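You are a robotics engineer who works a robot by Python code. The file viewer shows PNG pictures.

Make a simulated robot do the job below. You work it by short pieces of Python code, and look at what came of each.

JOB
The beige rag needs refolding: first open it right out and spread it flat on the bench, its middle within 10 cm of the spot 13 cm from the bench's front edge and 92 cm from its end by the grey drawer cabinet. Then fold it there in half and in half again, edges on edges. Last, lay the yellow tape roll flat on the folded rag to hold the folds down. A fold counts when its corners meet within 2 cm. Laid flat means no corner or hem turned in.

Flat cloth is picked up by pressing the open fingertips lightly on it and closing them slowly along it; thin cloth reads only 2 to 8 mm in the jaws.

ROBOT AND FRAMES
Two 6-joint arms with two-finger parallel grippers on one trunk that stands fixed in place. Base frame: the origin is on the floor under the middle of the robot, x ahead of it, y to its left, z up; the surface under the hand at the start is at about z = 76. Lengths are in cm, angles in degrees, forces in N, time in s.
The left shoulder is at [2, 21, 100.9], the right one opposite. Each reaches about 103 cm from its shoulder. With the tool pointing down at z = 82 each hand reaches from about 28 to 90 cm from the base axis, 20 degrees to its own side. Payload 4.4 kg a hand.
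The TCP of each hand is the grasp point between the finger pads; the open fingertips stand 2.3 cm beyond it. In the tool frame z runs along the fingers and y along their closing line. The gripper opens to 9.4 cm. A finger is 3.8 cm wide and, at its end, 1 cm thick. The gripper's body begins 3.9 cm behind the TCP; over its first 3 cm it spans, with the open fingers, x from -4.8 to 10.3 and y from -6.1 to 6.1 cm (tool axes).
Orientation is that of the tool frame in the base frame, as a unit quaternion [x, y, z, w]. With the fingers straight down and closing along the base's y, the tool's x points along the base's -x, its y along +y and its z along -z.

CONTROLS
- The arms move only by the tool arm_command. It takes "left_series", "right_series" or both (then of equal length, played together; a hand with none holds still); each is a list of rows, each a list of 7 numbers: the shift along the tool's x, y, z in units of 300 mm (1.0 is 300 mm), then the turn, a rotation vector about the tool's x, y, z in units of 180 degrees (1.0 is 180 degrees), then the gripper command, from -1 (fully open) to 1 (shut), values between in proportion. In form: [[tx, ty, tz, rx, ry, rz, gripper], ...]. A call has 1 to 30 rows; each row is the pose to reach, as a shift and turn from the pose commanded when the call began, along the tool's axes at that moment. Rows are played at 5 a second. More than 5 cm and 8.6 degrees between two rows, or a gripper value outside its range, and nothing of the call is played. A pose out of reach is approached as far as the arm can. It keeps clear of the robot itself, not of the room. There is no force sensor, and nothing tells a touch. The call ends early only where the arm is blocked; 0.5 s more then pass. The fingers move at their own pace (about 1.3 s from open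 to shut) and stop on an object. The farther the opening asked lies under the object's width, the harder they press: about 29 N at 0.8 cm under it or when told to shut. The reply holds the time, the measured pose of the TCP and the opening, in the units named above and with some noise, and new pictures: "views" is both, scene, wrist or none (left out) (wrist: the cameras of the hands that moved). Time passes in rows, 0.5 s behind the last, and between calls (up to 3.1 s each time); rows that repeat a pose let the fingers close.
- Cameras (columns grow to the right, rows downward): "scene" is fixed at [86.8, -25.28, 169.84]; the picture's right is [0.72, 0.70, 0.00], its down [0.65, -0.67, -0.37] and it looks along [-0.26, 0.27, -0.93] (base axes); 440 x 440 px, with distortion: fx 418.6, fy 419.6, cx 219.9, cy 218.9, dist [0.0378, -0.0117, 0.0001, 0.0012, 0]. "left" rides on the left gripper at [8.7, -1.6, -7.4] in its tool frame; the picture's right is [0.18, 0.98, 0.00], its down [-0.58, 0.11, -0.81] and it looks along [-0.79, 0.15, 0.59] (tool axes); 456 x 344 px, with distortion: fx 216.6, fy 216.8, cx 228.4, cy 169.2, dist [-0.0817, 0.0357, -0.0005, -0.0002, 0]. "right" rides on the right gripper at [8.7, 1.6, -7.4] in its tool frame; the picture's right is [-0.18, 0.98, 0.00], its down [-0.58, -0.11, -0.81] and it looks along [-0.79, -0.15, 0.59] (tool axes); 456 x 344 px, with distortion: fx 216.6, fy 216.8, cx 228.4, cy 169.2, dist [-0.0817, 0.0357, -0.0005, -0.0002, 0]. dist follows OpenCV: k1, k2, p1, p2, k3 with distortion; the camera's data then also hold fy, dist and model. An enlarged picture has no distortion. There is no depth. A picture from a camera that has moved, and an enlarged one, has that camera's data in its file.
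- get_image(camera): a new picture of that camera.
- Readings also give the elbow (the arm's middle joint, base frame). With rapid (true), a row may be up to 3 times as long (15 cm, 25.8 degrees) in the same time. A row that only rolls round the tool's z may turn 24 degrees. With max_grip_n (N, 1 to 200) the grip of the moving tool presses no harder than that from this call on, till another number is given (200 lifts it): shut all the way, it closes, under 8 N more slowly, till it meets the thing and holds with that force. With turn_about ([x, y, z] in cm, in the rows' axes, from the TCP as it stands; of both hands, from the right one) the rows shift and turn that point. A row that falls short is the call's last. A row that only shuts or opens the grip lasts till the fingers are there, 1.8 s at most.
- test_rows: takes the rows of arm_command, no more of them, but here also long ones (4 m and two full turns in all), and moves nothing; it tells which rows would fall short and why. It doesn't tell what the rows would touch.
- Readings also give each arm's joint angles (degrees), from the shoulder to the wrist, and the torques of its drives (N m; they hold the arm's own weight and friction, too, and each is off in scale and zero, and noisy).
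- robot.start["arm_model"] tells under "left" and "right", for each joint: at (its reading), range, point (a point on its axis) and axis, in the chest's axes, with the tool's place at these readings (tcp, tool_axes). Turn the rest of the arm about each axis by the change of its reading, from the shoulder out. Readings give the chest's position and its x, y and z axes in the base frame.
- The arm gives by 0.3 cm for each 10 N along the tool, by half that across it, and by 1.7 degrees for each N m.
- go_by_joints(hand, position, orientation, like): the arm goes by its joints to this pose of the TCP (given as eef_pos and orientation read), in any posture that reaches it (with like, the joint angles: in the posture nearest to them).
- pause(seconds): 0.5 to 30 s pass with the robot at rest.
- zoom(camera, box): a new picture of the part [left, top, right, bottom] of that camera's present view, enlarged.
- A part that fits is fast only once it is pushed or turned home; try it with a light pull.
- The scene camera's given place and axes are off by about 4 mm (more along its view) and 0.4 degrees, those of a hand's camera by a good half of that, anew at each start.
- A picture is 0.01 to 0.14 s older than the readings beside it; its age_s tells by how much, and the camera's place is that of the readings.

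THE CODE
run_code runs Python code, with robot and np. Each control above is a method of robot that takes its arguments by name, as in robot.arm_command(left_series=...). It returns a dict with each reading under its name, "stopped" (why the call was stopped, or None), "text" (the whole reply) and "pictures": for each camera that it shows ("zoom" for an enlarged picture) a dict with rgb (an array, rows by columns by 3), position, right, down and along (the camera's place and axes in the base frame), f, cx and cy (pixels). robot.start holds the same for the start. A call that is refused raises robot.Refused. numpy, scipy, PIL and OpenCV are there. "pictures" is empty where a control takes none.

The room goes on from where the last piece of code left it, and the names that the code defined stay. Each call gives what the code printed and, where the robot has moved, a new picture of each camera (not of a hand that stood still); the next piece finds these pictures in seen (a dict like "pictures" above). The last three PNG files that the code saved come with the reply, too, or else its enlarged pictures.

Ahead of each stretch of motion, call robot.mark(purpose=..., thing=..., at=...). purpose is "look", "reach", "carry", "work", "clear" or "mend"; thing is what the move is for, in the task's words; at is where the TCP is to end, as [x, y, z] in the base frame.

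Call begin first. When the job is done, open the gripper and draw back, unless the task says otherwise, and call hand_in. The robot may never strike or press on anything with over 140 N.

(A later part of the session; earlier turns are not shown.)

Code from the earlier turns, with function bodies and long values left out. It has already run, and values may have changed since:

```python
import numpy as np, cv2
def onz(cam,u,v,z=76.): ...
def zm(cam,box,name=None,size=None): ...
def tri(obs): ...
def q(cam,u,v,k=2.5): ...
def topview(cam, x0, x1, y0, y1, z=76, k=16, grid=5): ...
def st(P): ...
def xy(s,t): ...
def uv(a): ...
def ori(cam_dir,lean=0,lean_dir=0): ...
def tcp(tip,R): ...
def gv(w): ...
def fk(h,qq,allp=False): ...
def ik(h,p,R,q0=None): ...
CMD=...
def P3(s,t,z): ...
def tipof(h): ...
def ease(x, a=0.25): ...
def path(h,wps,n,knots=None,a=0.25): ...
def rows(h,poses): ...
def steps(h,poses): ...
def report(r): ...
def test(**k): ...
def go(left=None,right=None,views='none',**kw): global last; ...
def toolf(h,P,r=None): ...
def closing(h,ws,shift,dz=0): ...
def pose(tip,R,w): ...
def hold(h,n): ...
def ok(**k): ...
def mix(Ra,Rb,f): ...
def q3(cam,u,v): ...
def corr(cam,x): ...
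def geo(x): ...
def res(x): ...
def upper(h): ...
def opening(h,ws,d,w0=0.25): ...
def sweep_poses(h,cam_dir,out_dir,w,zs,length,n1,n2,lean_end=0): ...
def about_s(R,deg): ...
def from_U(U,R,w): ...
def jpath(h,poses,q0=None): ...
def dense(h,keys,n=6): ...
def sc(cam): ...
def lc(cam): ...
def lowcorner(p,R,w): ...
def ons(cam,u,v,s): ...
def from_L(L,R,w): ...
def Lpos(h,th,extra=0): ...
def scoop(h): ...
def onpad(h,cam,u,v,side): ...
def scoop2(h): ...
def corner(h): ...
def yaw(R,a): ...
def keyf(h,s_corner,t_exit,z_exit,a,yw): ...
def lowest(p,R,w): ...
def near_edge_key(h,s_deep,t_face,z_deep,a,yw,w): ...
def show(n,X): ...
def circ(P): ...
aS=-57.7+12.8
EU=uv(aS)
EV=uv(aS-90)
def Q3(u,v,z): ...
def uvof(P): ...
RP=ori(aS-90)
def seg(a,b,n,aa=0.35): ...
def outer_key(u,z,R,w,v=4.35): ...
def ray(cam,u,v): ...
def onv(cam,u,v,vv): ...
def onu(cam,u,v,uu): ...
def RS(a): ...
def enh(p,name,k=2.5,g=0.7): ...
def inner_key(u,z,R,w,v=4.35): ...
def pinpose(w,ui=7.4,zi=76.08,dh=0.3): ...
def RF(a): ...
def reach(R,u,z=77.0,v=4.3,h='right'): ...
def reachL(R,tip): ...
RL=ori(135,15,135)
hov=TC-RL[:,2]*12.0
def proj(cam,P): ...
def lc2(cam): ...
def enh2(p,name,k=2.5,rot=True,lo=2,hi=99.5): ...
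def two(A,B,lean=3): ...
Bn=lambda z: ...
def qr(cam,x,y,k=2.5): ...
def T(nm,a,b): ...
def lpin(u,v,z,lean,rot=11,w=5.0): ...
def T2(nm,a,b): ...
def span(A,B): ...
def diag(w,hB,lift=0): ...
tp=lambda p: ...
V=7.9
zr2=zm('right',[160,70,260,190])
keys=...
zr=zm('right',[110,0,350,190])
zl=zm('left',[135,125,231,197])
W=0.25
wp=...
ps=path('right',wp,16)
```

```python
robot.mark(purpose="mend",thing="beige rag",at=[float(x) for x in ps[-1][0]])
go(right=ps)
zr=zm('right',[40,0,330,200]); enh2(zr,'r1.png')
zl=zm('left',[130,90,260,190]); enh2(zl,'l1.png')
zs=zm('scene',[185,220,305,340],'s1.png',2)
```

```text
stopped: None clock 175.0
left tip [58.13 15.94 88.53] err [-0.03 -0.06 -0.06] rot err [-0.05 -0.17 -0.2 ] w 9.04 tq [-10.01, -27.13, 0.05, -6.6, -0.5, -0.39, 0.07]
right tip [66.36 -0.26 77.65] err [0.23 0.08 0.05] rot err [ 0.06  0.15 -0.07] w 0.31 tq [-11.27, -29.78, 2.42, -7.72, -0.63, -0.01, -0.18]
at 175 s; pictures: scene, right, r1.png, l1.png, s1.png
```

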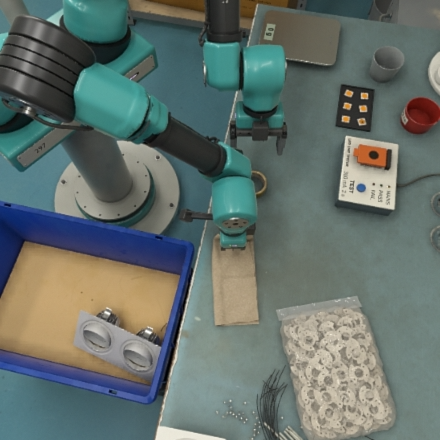

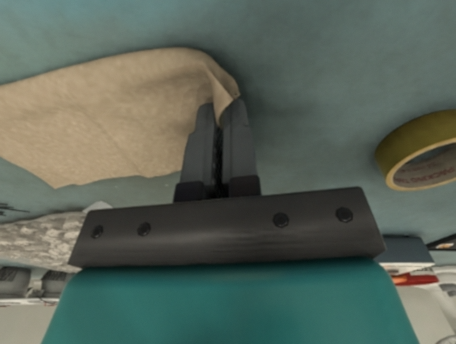

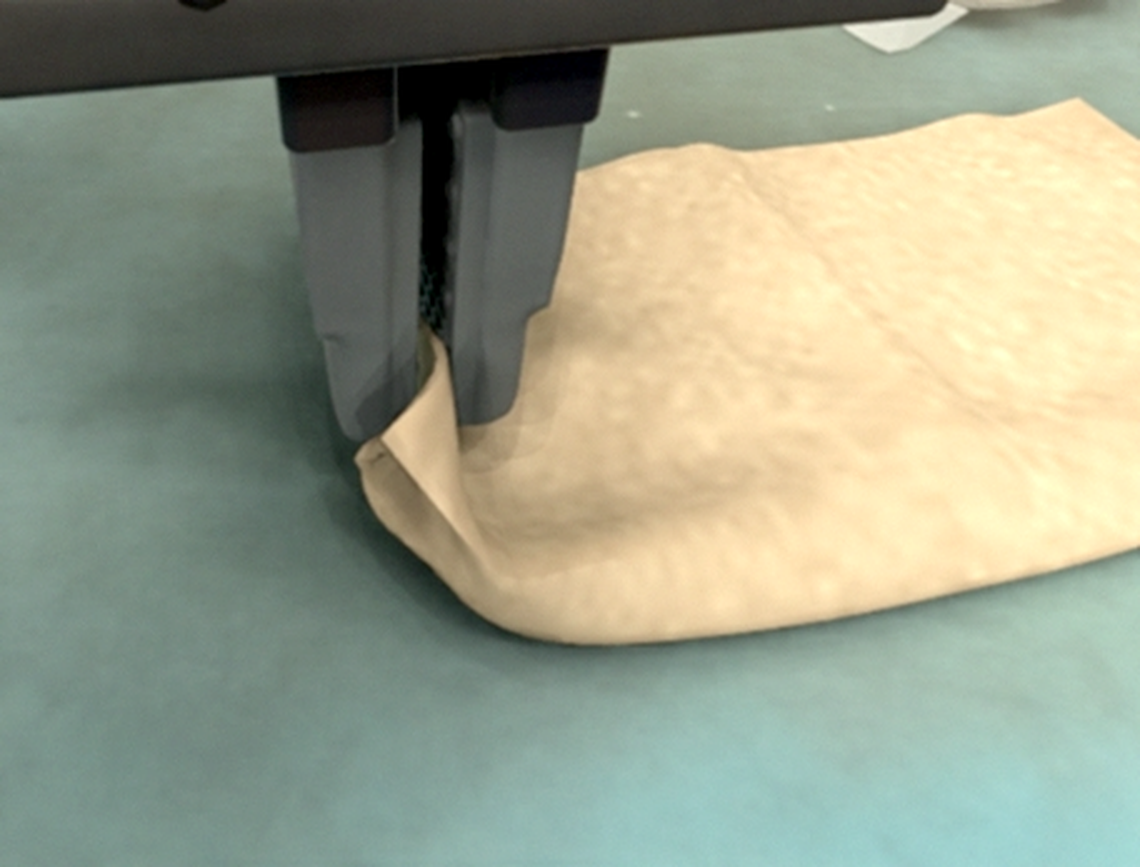

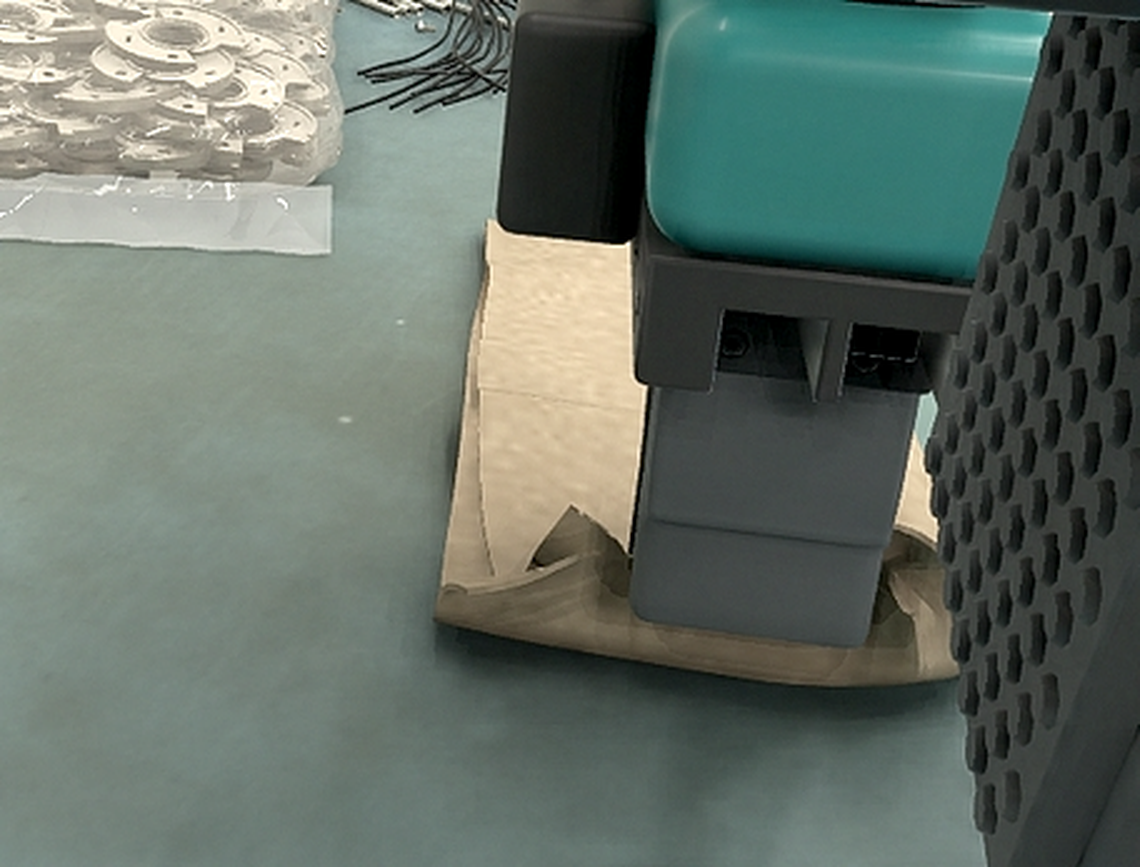

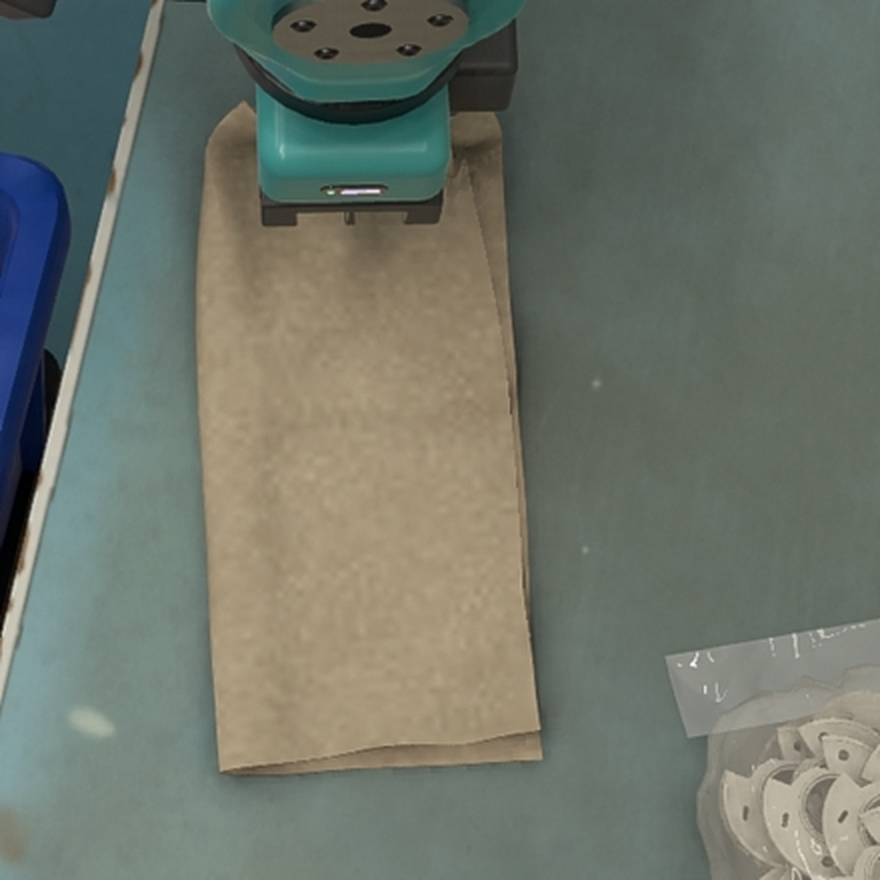

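```python
ps=path('right',[(Q3(0.7,V,77.0),RP,W)],3)
ps+=[inner_key(u,z,RP,w,v=V) for u,z,w in [(0.8,77.0,1.2),(0.8,77.05,2.4),(0.85,77.3,3.6),(1.1,78.2,4.4),(1.8,79.4,5.0),(2.8,80.2,5.6)]]
robot.mark(purpose="clear",thing="beige rag",at=[float(x) for x in ps[-1][0]])
if ok(right=ps,left=hold('left',len(ps))): go(right=ps)
zr=zm('right',[100,0,330,170]); enh2(zr,'r1.png')
zl=zm('left',[130,90,230,165]); enh2(zl,'l1.png')
zs=zm('scene',[185,220,305,340],'s1.png',2)
```

```text
right max step [1.26 0.  ]
left max step [0. 0.]
every row is in reach
stopped: None clock 177.2
left tip [58.13 15.94 88.53] err [-0.03 -0.06 -0.06] rot err [-0.05 -0.17 -0.2 ] w 9.04 tq [-9.94, -27.08, 0.22, -6.74, -0.58, -0.36, 0.1]
right tip [65.15  0.51 80.14] err [-0.07 -0.07 -0.06] rot err [ 0.11  0.04 -0.07] w 5.57 tq [-10.61, -28.99, 2.67, -7.56, -0.62, 0.12, -0.21]
at 177 s; pictures: scene, right, r1.png, l1.png, s1.png
```

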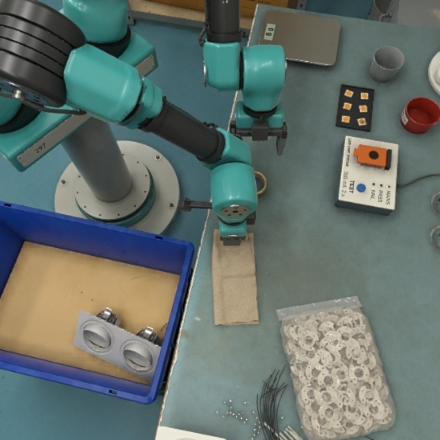

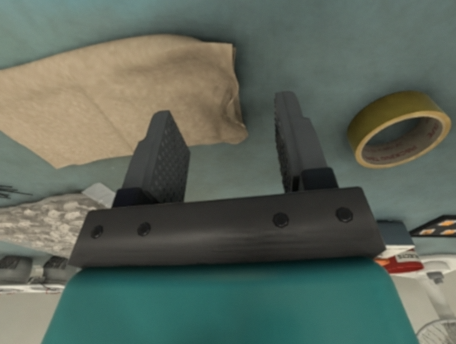

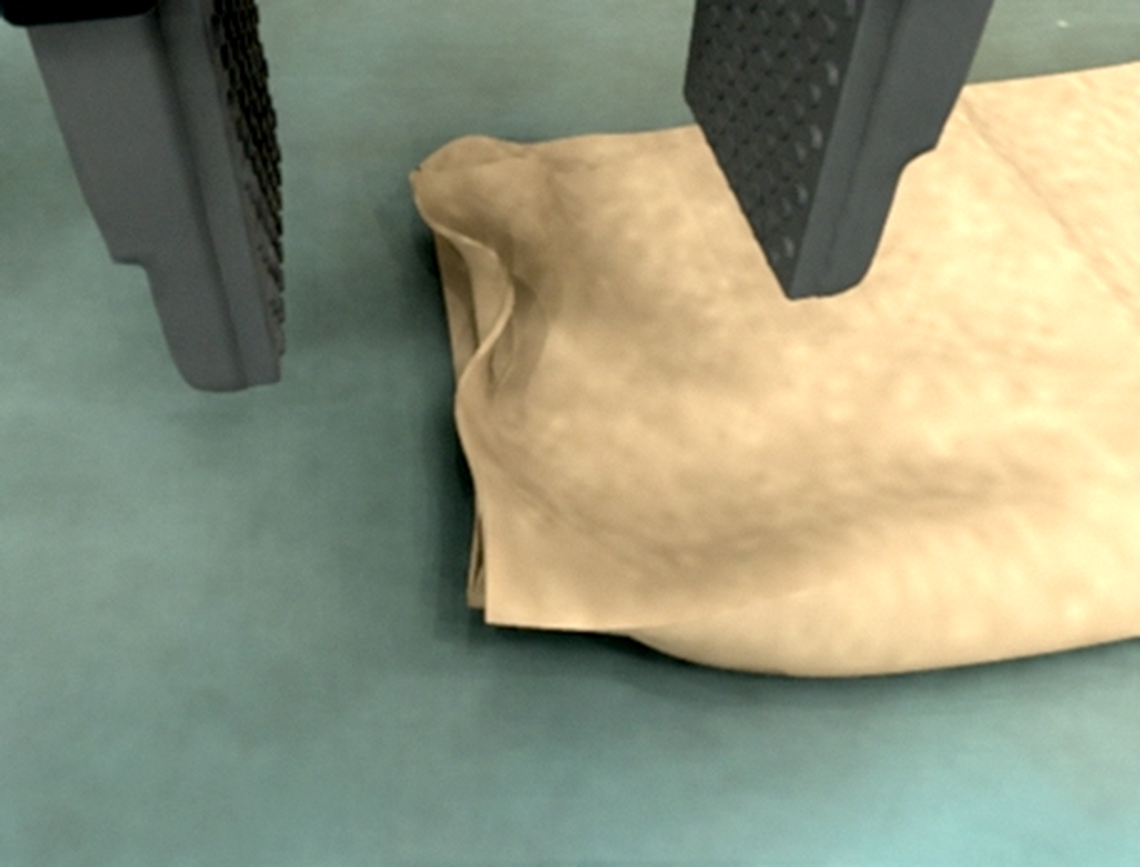

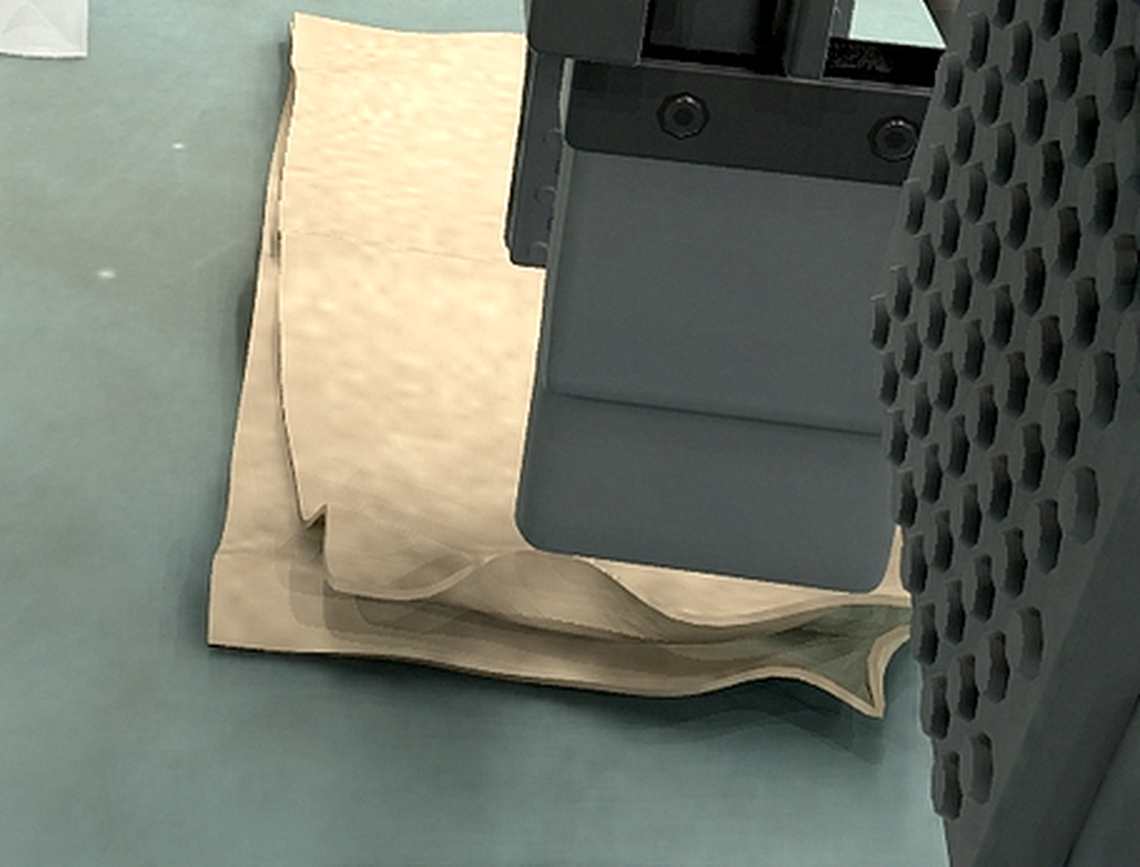

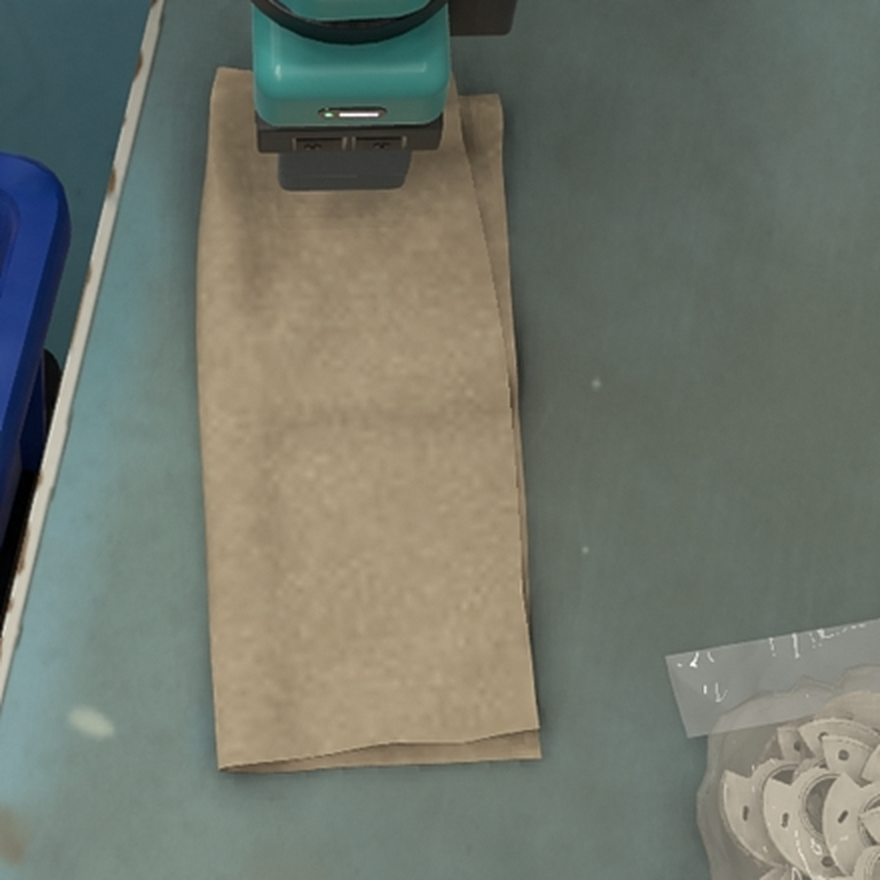

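```python
L=lc2(zl)
T('top far corner',(328,587),(412,175))
T('wave top',(560,553),(512,290))
T('bottom ridge',(882,716),(468,606))
print('bottom far',np.round(uvof(onz(*qr(L,208,645),76.15)),2))
S=sc(zs)
for nm,p,z in [('bottom far',(500,95),76.1),('top ridge',(216,68),77.8),('R near',(219,768),76.2),('R far',(540,758),76.1),('R far top',(539,728),76.25)]:
    print(nm,np.round(uvof(onz(*q(S,*p,k=2),z)),2))
X,e=tri([q(S,216,68,k=2),qr(zr,486,624)]); print('top ridge',np.round(uvof(X),2),X[2]-75.97,e)
for p in [(437,235),(455,370),(478,500)]: print(np.round(uvof(onz(*qr(zr,*p),76.2)),2))
```

```text
top far corner [-0.87  4.1 ] 1.3 [0.07, 0.07]
wave top [0.3  6.96] 1.49 [0.08, 0.08]
bottom ridge [-1.   10.85] 0.67 [0.07, 0.07]
bottom far [-0.96  2.73]
bottom far [-0.66  2.52]
top ridge [-1.09 11.73]
R near [20.64 11.85]
R far [20.46  2.24]
R far top [19.6   2.24]
top ridge [-0.89 11.73] 2.349801928915511 [0.0, 0.0]
[-0.51  4.47]
[-0.6   7.19]
[-0.59  9.26]
at 177 s; pictures: none, as the robot has not moved
```

```python
def iron(A0,dg,w,hB,lift=0,zpin=76.06,flip=False):
    "pin at A0 (pad edge), sweeper w along dg at height hB"
    hp=zpin-75.97; s=(hB-hp-0.15)/(w+0.8); B=np.array(A0)+np.array(dg)*w
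    A3=Q3(*A0,zpin+0.8*max(s,0)+lift); B3=Q3(*B,75.97+hB-0.15+lift)
    return span(B3,A3) if flip else span(A3,B3)
A0=(3.3,9.8); dg=np.array([-0.62,-0.78]); dg/=np.linalg.norm(dg)
p1=iron(A0,dg,2.0,0.7,lift=2.4); p2=iron(A0,dg,2.0,0.7)
ps=path('right',[(tp(p1),p1[1],2.0),(tp(p2),p2[1],2.0)],12,knots=[0.74,1.0])
ps+=[iron(A0,dg,w,h) for w,h in [(2.7,0.72),(3.4,0.7),(4.1,0.65),(4.8,0.55),(5.5,0.45),(6.2,0.38),(6.9,0.32),(7.3,0.28)]]
print([round(lowest(*p),2) for p in ps[-9:]])
robot.mark(purpose="mend",thing="beige rag",at=[float(x) for x in ps[-1][0]])
if ok(right=ps,left=hold('left',len(ps))): go(right=ps)
zr=zm('right',[110,0,370,195]); enh2(zr,'r1.png')
zl=zm('left',[130,90,230,165]); enh2(zl,'l1.png')
```

```text
[np.float64(76.05), np.float64(76.05), np.float64(76.05), np.float64(76.05), np.float64(76.05), np.float64(76.06), np.float64(76.06), np.float64(76.06), np.float64(76.06)]
right max step [0.95 7.85]
left max step [0. 0.]
every row is in reach
stopped: None clock 181.5
left tip [58.13 15.94 88.54] err [-0.03 -0.06 -0.05] rot err [-0.05 -0.17 -0.2 ] w 9.04 tq [-10.07, -26.8, 0.15, -6.43, -0.47, -0.39, 0.08]
right tip [66.73  0.41 76.22] err [ 0.1  -0.11  0.14] rot err [-0.18 -0.2  -0.12] w 7.34 tq [-10.74, -27.18, 2.71, -6.07, -0.25, -0.31, -0.2]
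at 182 s; pictures: scene, right, r1.png, l1.png
```

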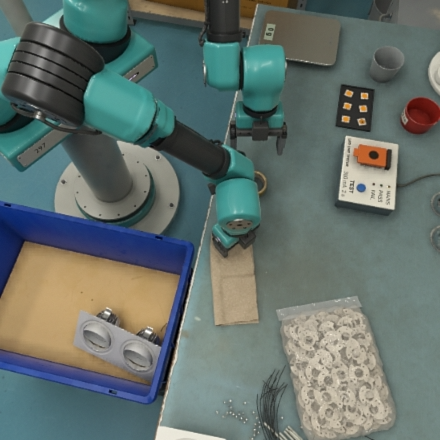

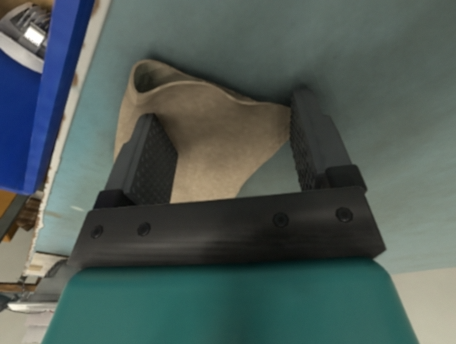

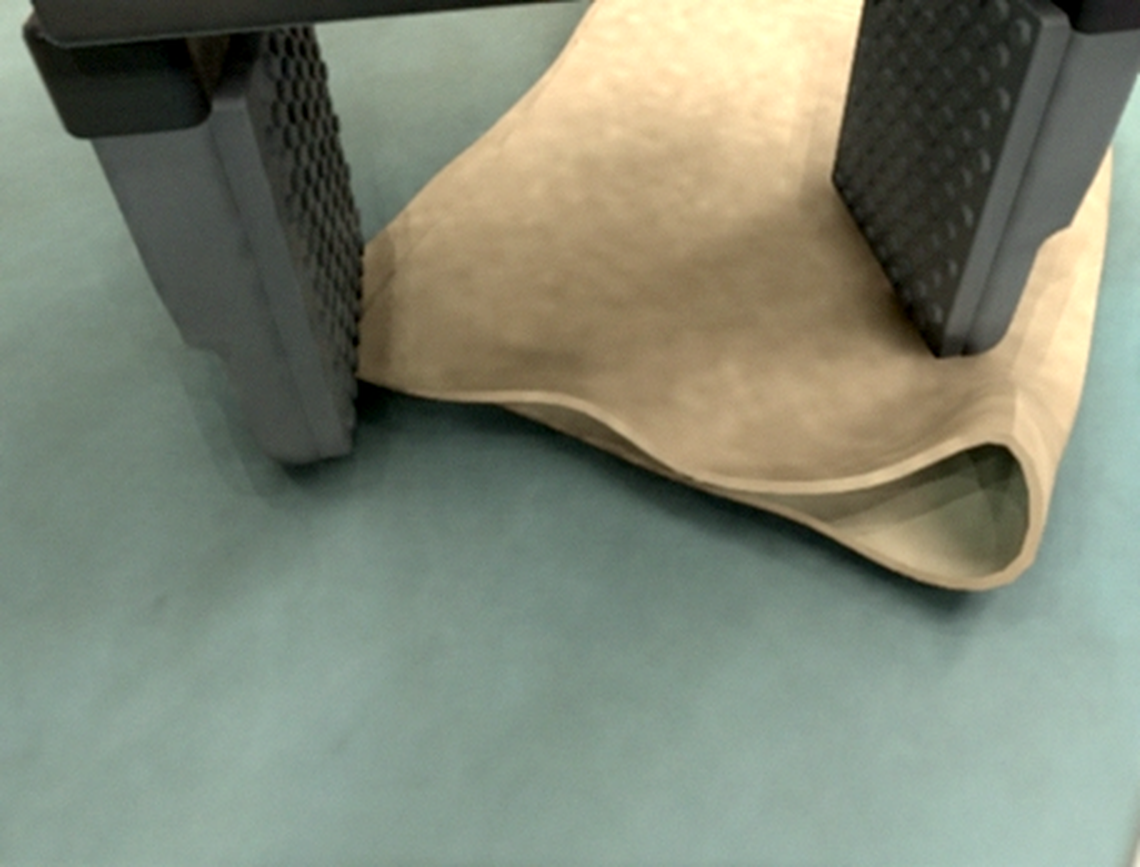

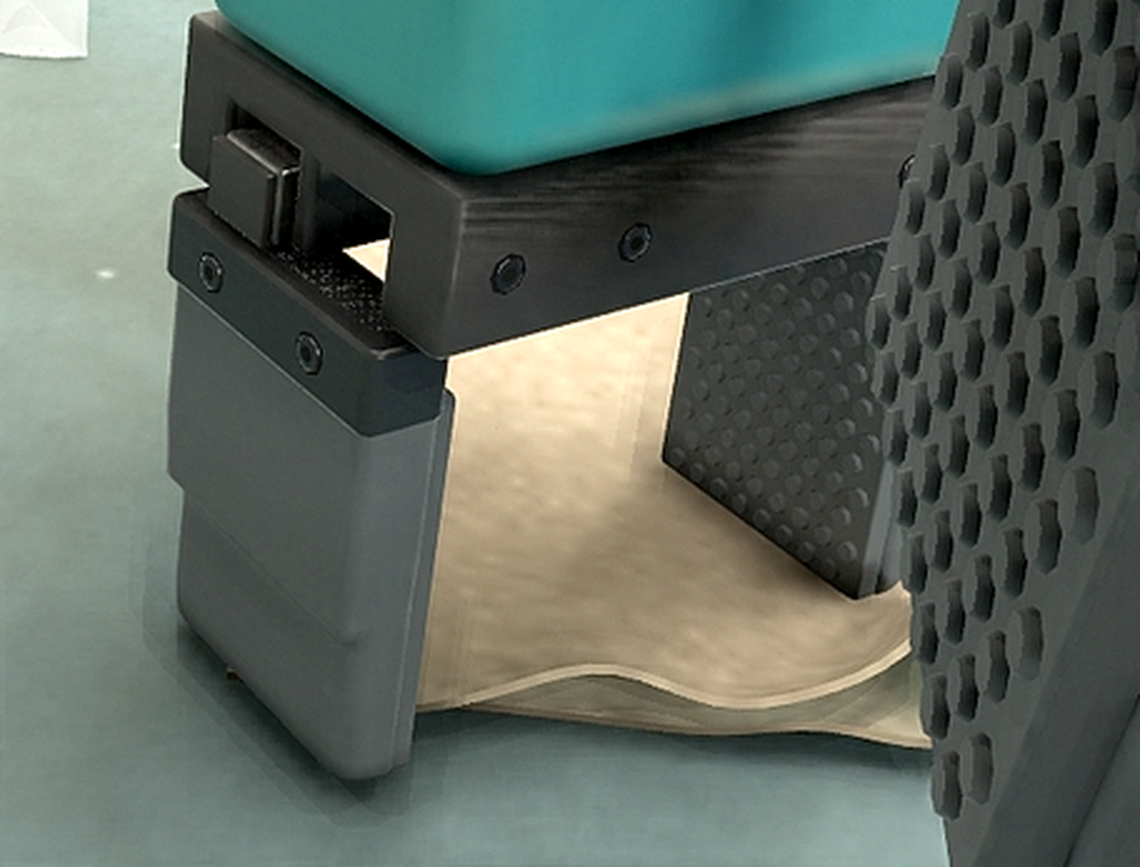

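```python
zr2=zm('right',[105,45,205,120]); enh2(zr2,'r2.png')
for p in [(980,588),(1040,540),(1035,480),(1000,432),(900,470),(780,487),(560,395),(400,388)]:
    print(p,np.round(onu(*qr(zr,*p),-0.85),2))
zs=zm('scene',[195,215,275,295],'s1.png',2)
```

```text
(980, 588) [-0.85 12.23 76.33]
(1040, 540) [-0.85 12.52 77.5 ]
(1035, 480) [-0.85 12.27 78.3 ]
(1000, 432) [-0.85 11.86 78.75]
(900, 470) [-0.85 11.17 77.66]
(780, 487) [-0.85 10.05 76.52]
(560, 395) [-0.85  7.2  76.38]
(400, 388) [-0.85  4.42 74.82]
at 182 s; pictures: r2.png, s1.png
```

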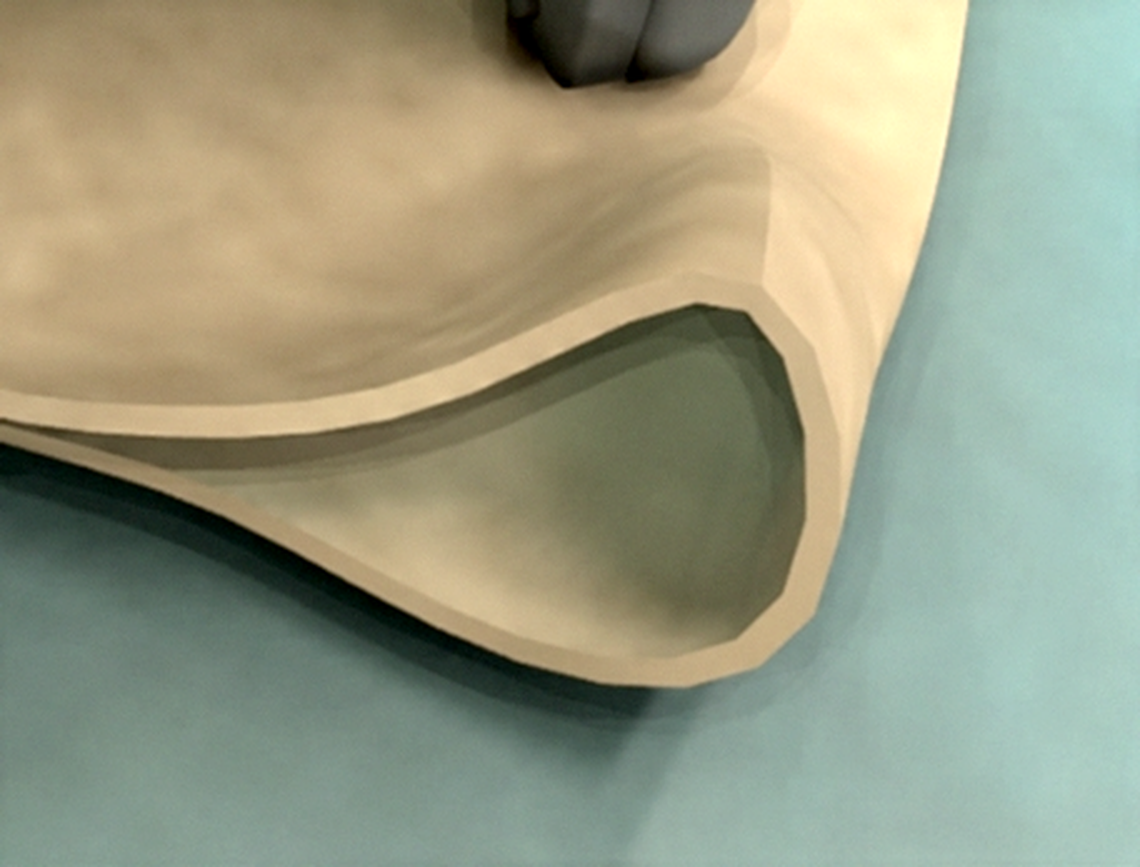

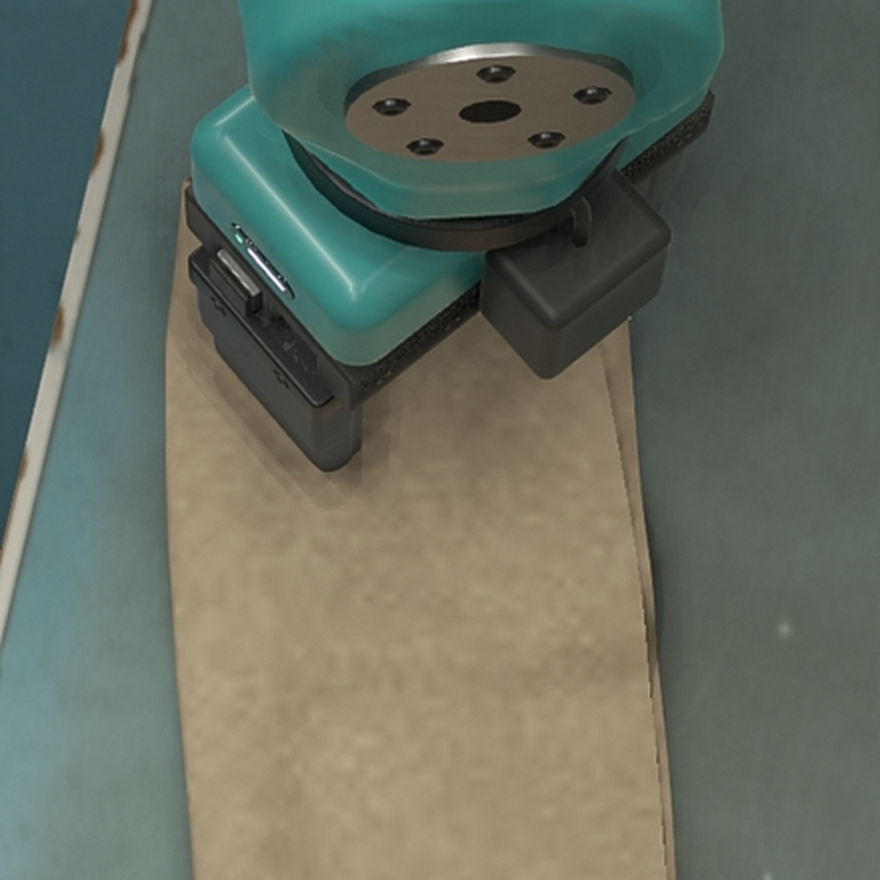

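```python
A0=(3.8,11.3); dg=np.array([-1.0,0.0])
p1=iron(A0,dg,1.4,0.5,lift=2.0); p2=iron(A0,dg,1.4,0.5)
c0=tipof('right')
ps=path('right',[(c0+[0,0,2.4],CMD['right']['R'],7.3),(tp(p1)+[0,0,0.9]-0.6*EV,mix(CMD['right']['R'],p1[1],0.9),1.4),(tp(p2),p2[1],1.4)],15,knots=[0.2,0.76,1.0])
ps+=[iron(A0,dg,w,h) for w,h in [(2.0,0.5),(2.6,0.48),(3.2,0.45),(3.8,0.42),(4.2,0.36),(4.2,0.28)]]
robot.mark(purpose="mend",thing="beige rag",at=[float(x) for x in ps[-1][0]])
if ok(right=ps,left=hold('left',len(ps))): go(right=ps)
zr=zm('right',[110,20,350,200]); enh2(zr,'r1.png')
zl=zm('left',[110,90,230,180]); enh2(zl,'l1.png')
zs=zm('scene',[185,215,285,315],'s1.png',2)
```

```text
right max step [0.99 7.41]
left max step [0. 0.]
every row is in reach
stopped: None clock 186.0
left tip [58.12 15.94 88.54] err [-0.04 -0.06 -0.05] rot err [-0.05 -0.17 -0.2 ] w 9.04 tq [-10.09, -26.79, 0.13, -6.82, -0.57, -0.36, 0.09]
right tip [64.17 -3.05 76.2 ] err [ 0.15 -0.03  0.12] rot err [ 0.1  -0.15  0.08] w 4.22 tq [-10.3, -25.74, 2.35, -5.88, -0.28, -0.15, -0.29]
at 186 s; pictures: scene, right, r1.png, l1.png, s1.png
```

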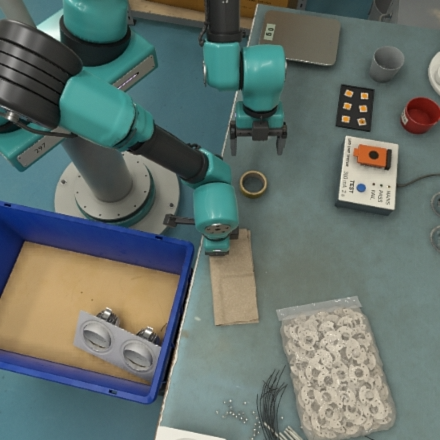

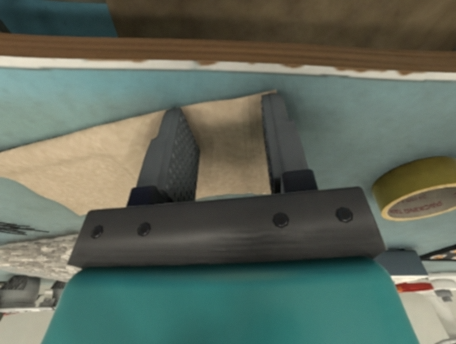

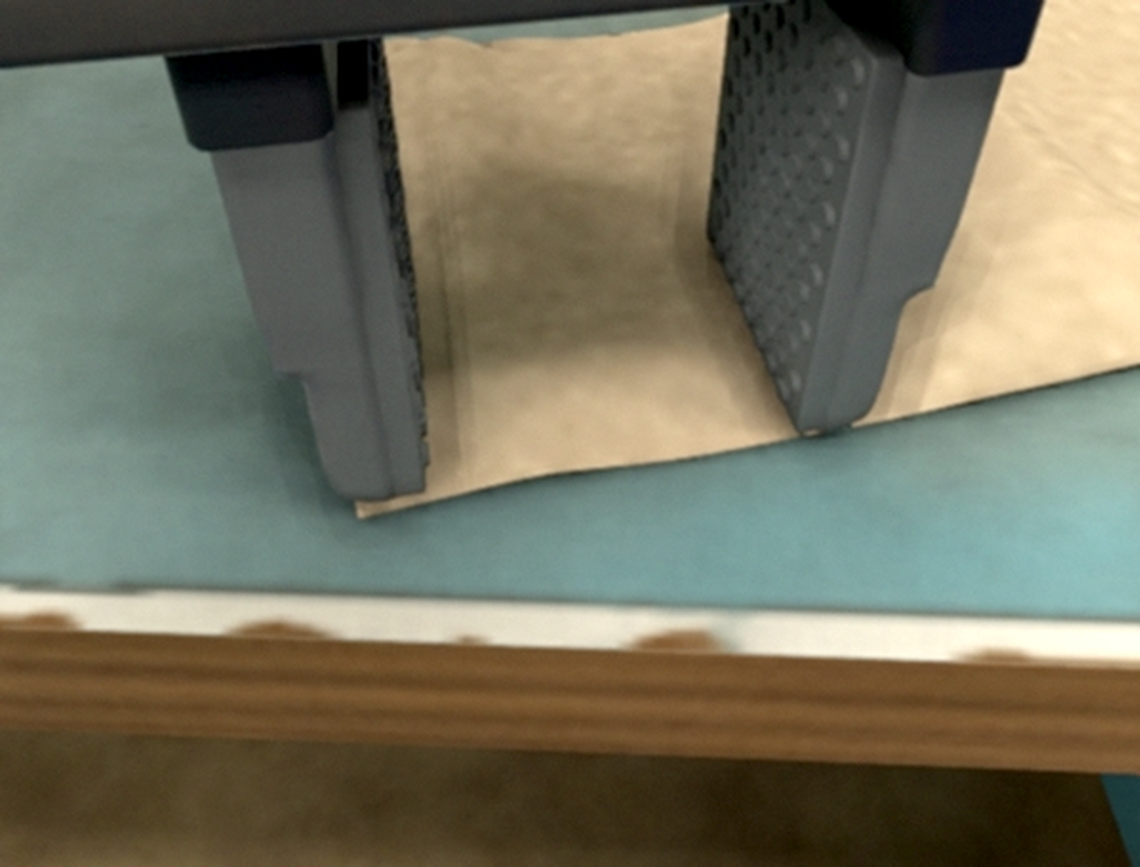

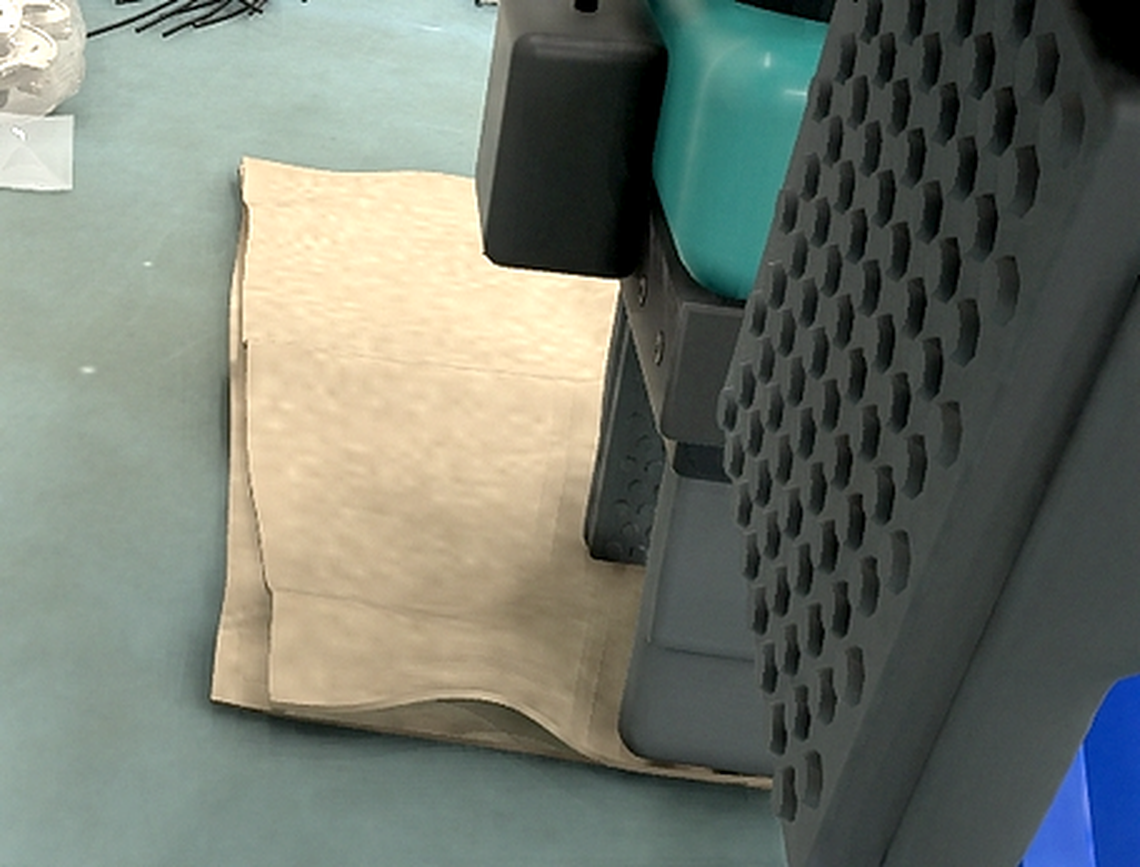

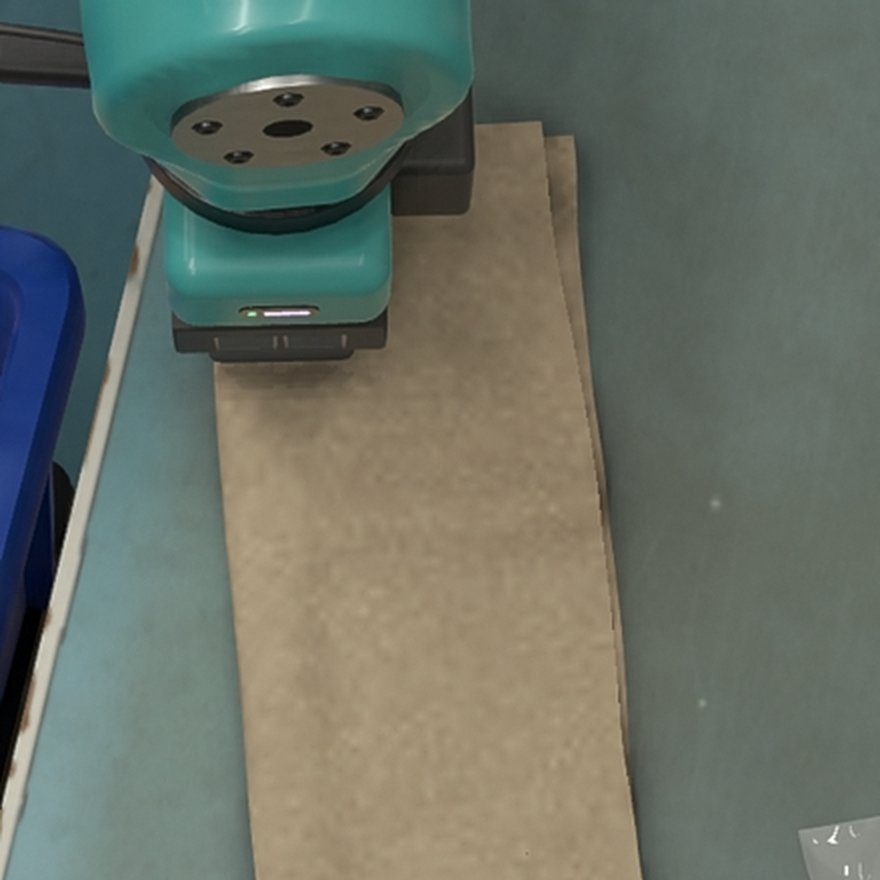

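```python
RQ=ori(aS-90+3,4,aS+3)
tgt=Q3(19.2,7.05,79.5)
robot.mark(purpose="reach",thing="beige rag",at=[float(x) for x in tcp(Q3(18.8,7.05,76.1),RQ)])
c0=tipof('right')
ps=path('right',[(c0+[0,0,2.0]+0.2*EU,CMD['right']['R'],4.2),(Q3(9,9.3,80.3),mix(RP,RQ,0.5),4.8),(tgt,RQ,4.8)],13)
if ok(right=ps,left=hold('left',len(ps))): go(right=ps)
zr=zm('right',[130,10,370,190]); enh2(zr,'r1.png')
zl=zm('left',[110,90,230,180]); enh2(zl,'l1.png')
zs=zm('scene',[185,215,305,335],'s1.png',2)
```

```text
right max step [2.49 0.58]
left max step [0. 0.]
every row is in reach
stopped: None clock 188.8
left tip [58.13 15.94 88.53] err [-0.03 -0.06 -0.06] rot err [-0.05 -0.17 -0.2 ] w 9.04 tq [-9.7, -26.57, 0.21, -6.9, -0.49, -0.39, 0.04]
right tip [ 79.57 -12.32  79.43] err [ 0.14  0.06 -0.07] rot err [-0.19 -0.11 -0.04] w 4.82 tq [-13.82, -34.57, 2.57, -8.98, -0.89, 0.05, -0.17]
at 189 s; pictures: scene, right, r1.png, l1.png, s1.png
```

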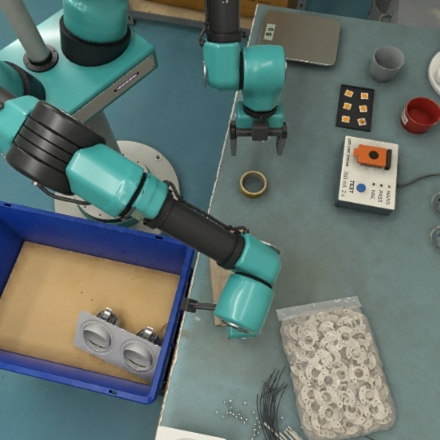

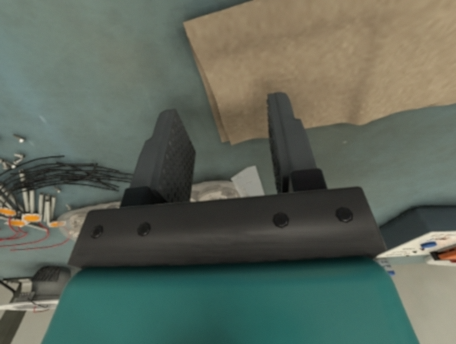

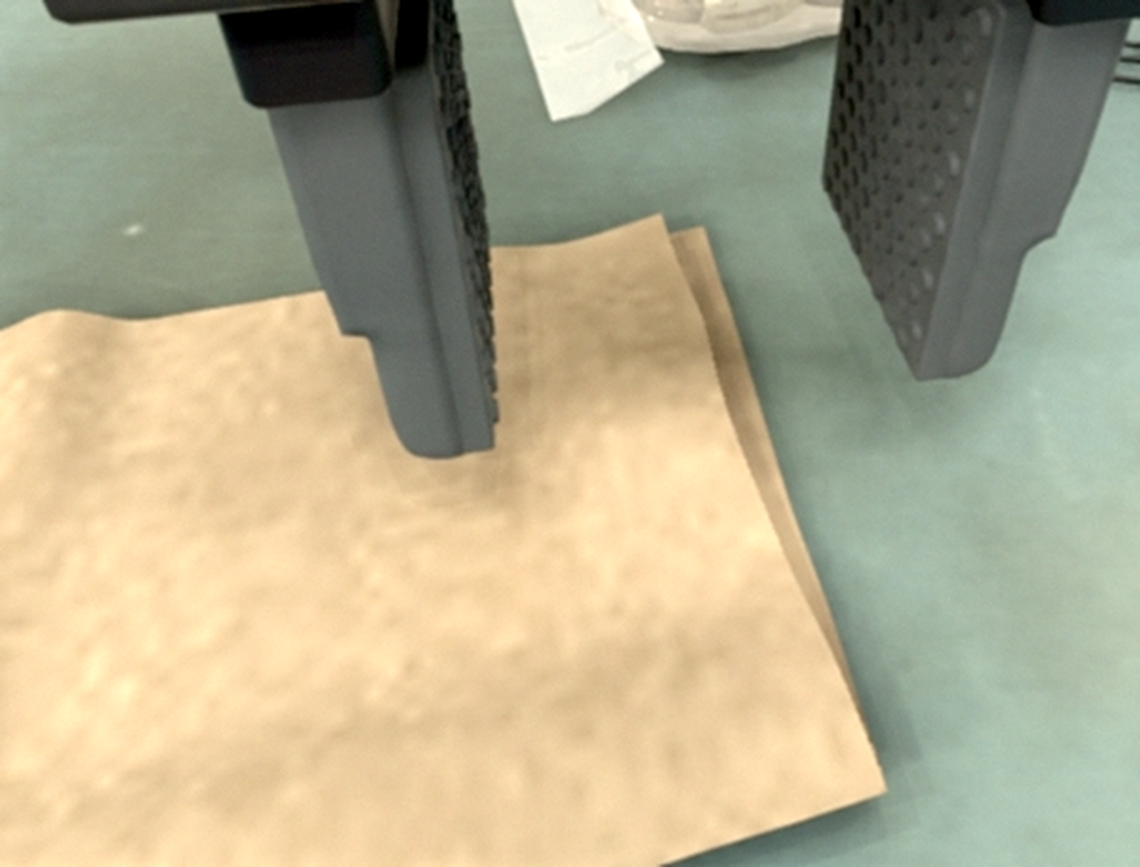

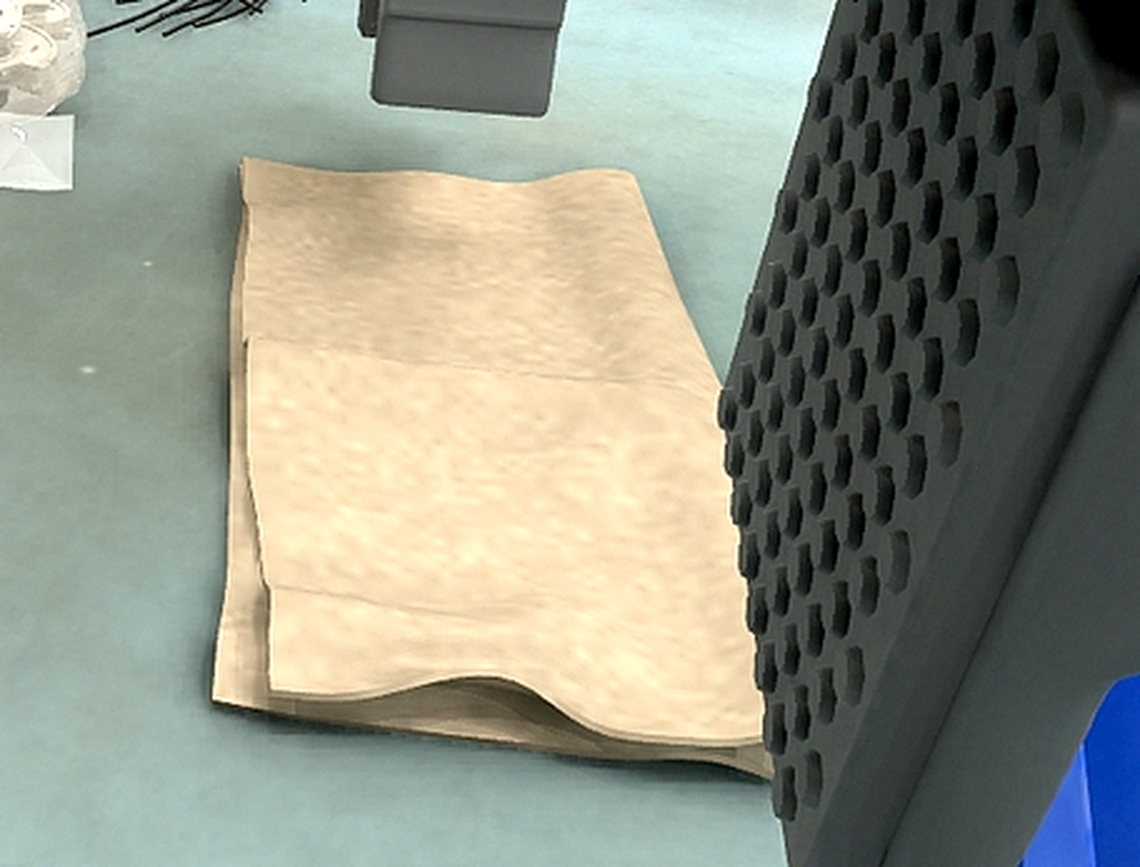

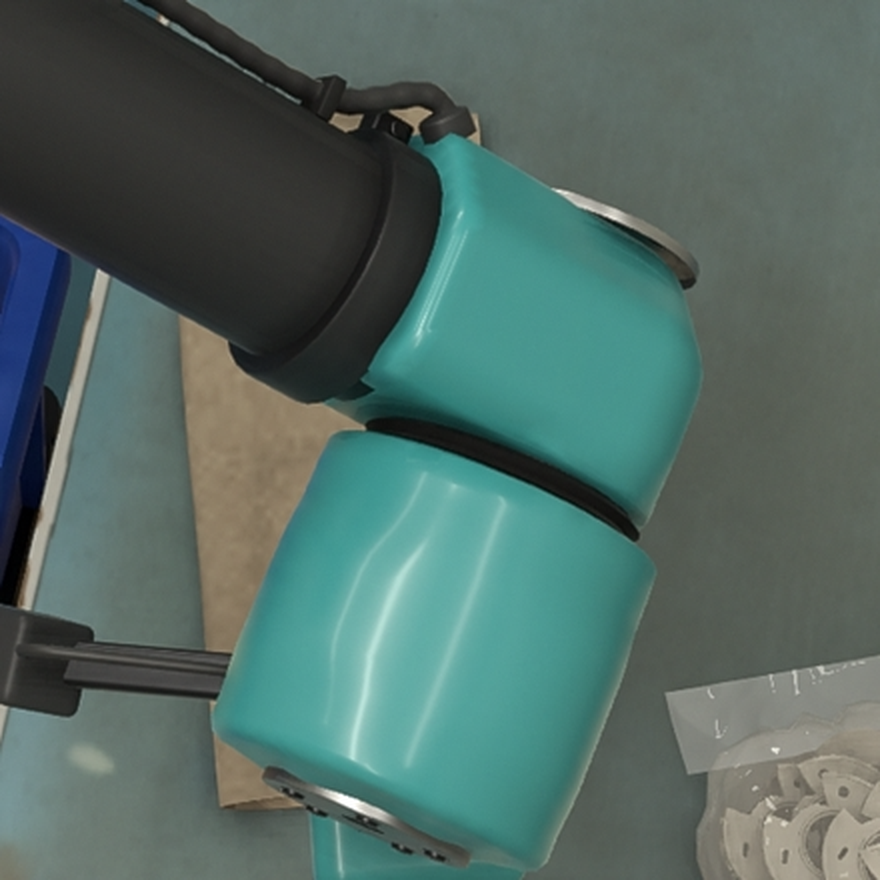

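```python
for p,z in [((705,228),76.08),((790,500),76.08),((886,790),76.3),((661,214),76.4),((745,460),76.25)]:
    print(p,np.round(uvof(onz(*qr(zr,*p),z)),2))
Pe=uvof(onz(*qr(zr,790,500),76.08)); ue=Pe[0]
def pin2(w,uin,v,yw=0,zi=76.03,dh=0.22):
    "inner (left) finger's pad edge at (uin,v,zi); the outer (right) one on the bench"
    a=min(np.degrees(np.arctan(dh/(w+0.6))),6.0); R=ori(aS-90+yw,a,aS+yw)
    return outer_key(uin,zi,R,w,v=v)
w0=4.8; uin=ue+0.7-w0; print(ue,uin)
p1=pin2(w0,uin,7.3,3,zi=76.7); p2=pin2(w0,uin,7.3,3); p3=pin2(w0,uin+7.2,7.1,0)
ps=path('right',[(tp(p1),p1[1],w0),(tp(p2),p2[1],w0)],5)
CM=dict(CMD['right']); CMD['right']=dict(p=ps[-1][0],R=ps[-1][1],w=w0)
ps+=path('right',[(tp(p3),p3[1],w0)],8); CMD['right']=CM
print([round(lowest(*p),2) for p in ps])
robot.mark(purpose="carry",thing="beige rag",at=[float(x) for x in ps[-1][0]])
if ok(right=ps): go(right=ps)
zr=zm('right',[130,20,370,200]); enh2(zr,'r1.png')
zl=zm('left',[125,110,225,185]); enh2(zl,'l1.png')
zs=zm('scene',[190,245,310,365],'s1.png',2)
```

```text
(705, 228) [20.39  2.39]
(790, 500) [20.7  8.1]
(886, 790) [20.92 11.83]
(661, 214) [19.6   2.18]
(745, 460) [20.17  7.46]
20.6999615706376 16.5999615706376
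[np.float64(78.9), np.float64(78.01), np.float64(77.09), np.float64(76.18), np.float64(75.8), np.float64(75.8), np.float64(75.8), np.float64(75.8), np.float64(75.8), np.float64(75.8), np.float64(75.8), np.float64(75.8), np.float64(75.8)]
right max step [1.2  0.55]
every row is in reach
stopped: None clock 191.7
left tip [58.12 15.94 88.54] err [-0.04 -0.06 -0.05] rot err [-0.05 -0.17 -0.2 ] w 9.04 tq [-9.71, -26.92, 0.24, -6.96, -0.46, -0.34, 0.05]
right tip [ 84.3  -17.51  76.14] err [-0.04 -0.16  0.21] rot err [-0.05 -0.12 -0.07] w 4.74 tq [-10.28, -33.71, 2.31, -9.53, -1.37, -0.16, -0.17]
at 192 s; pictures: scene, right, r1.png, l1.png, s1.png
```

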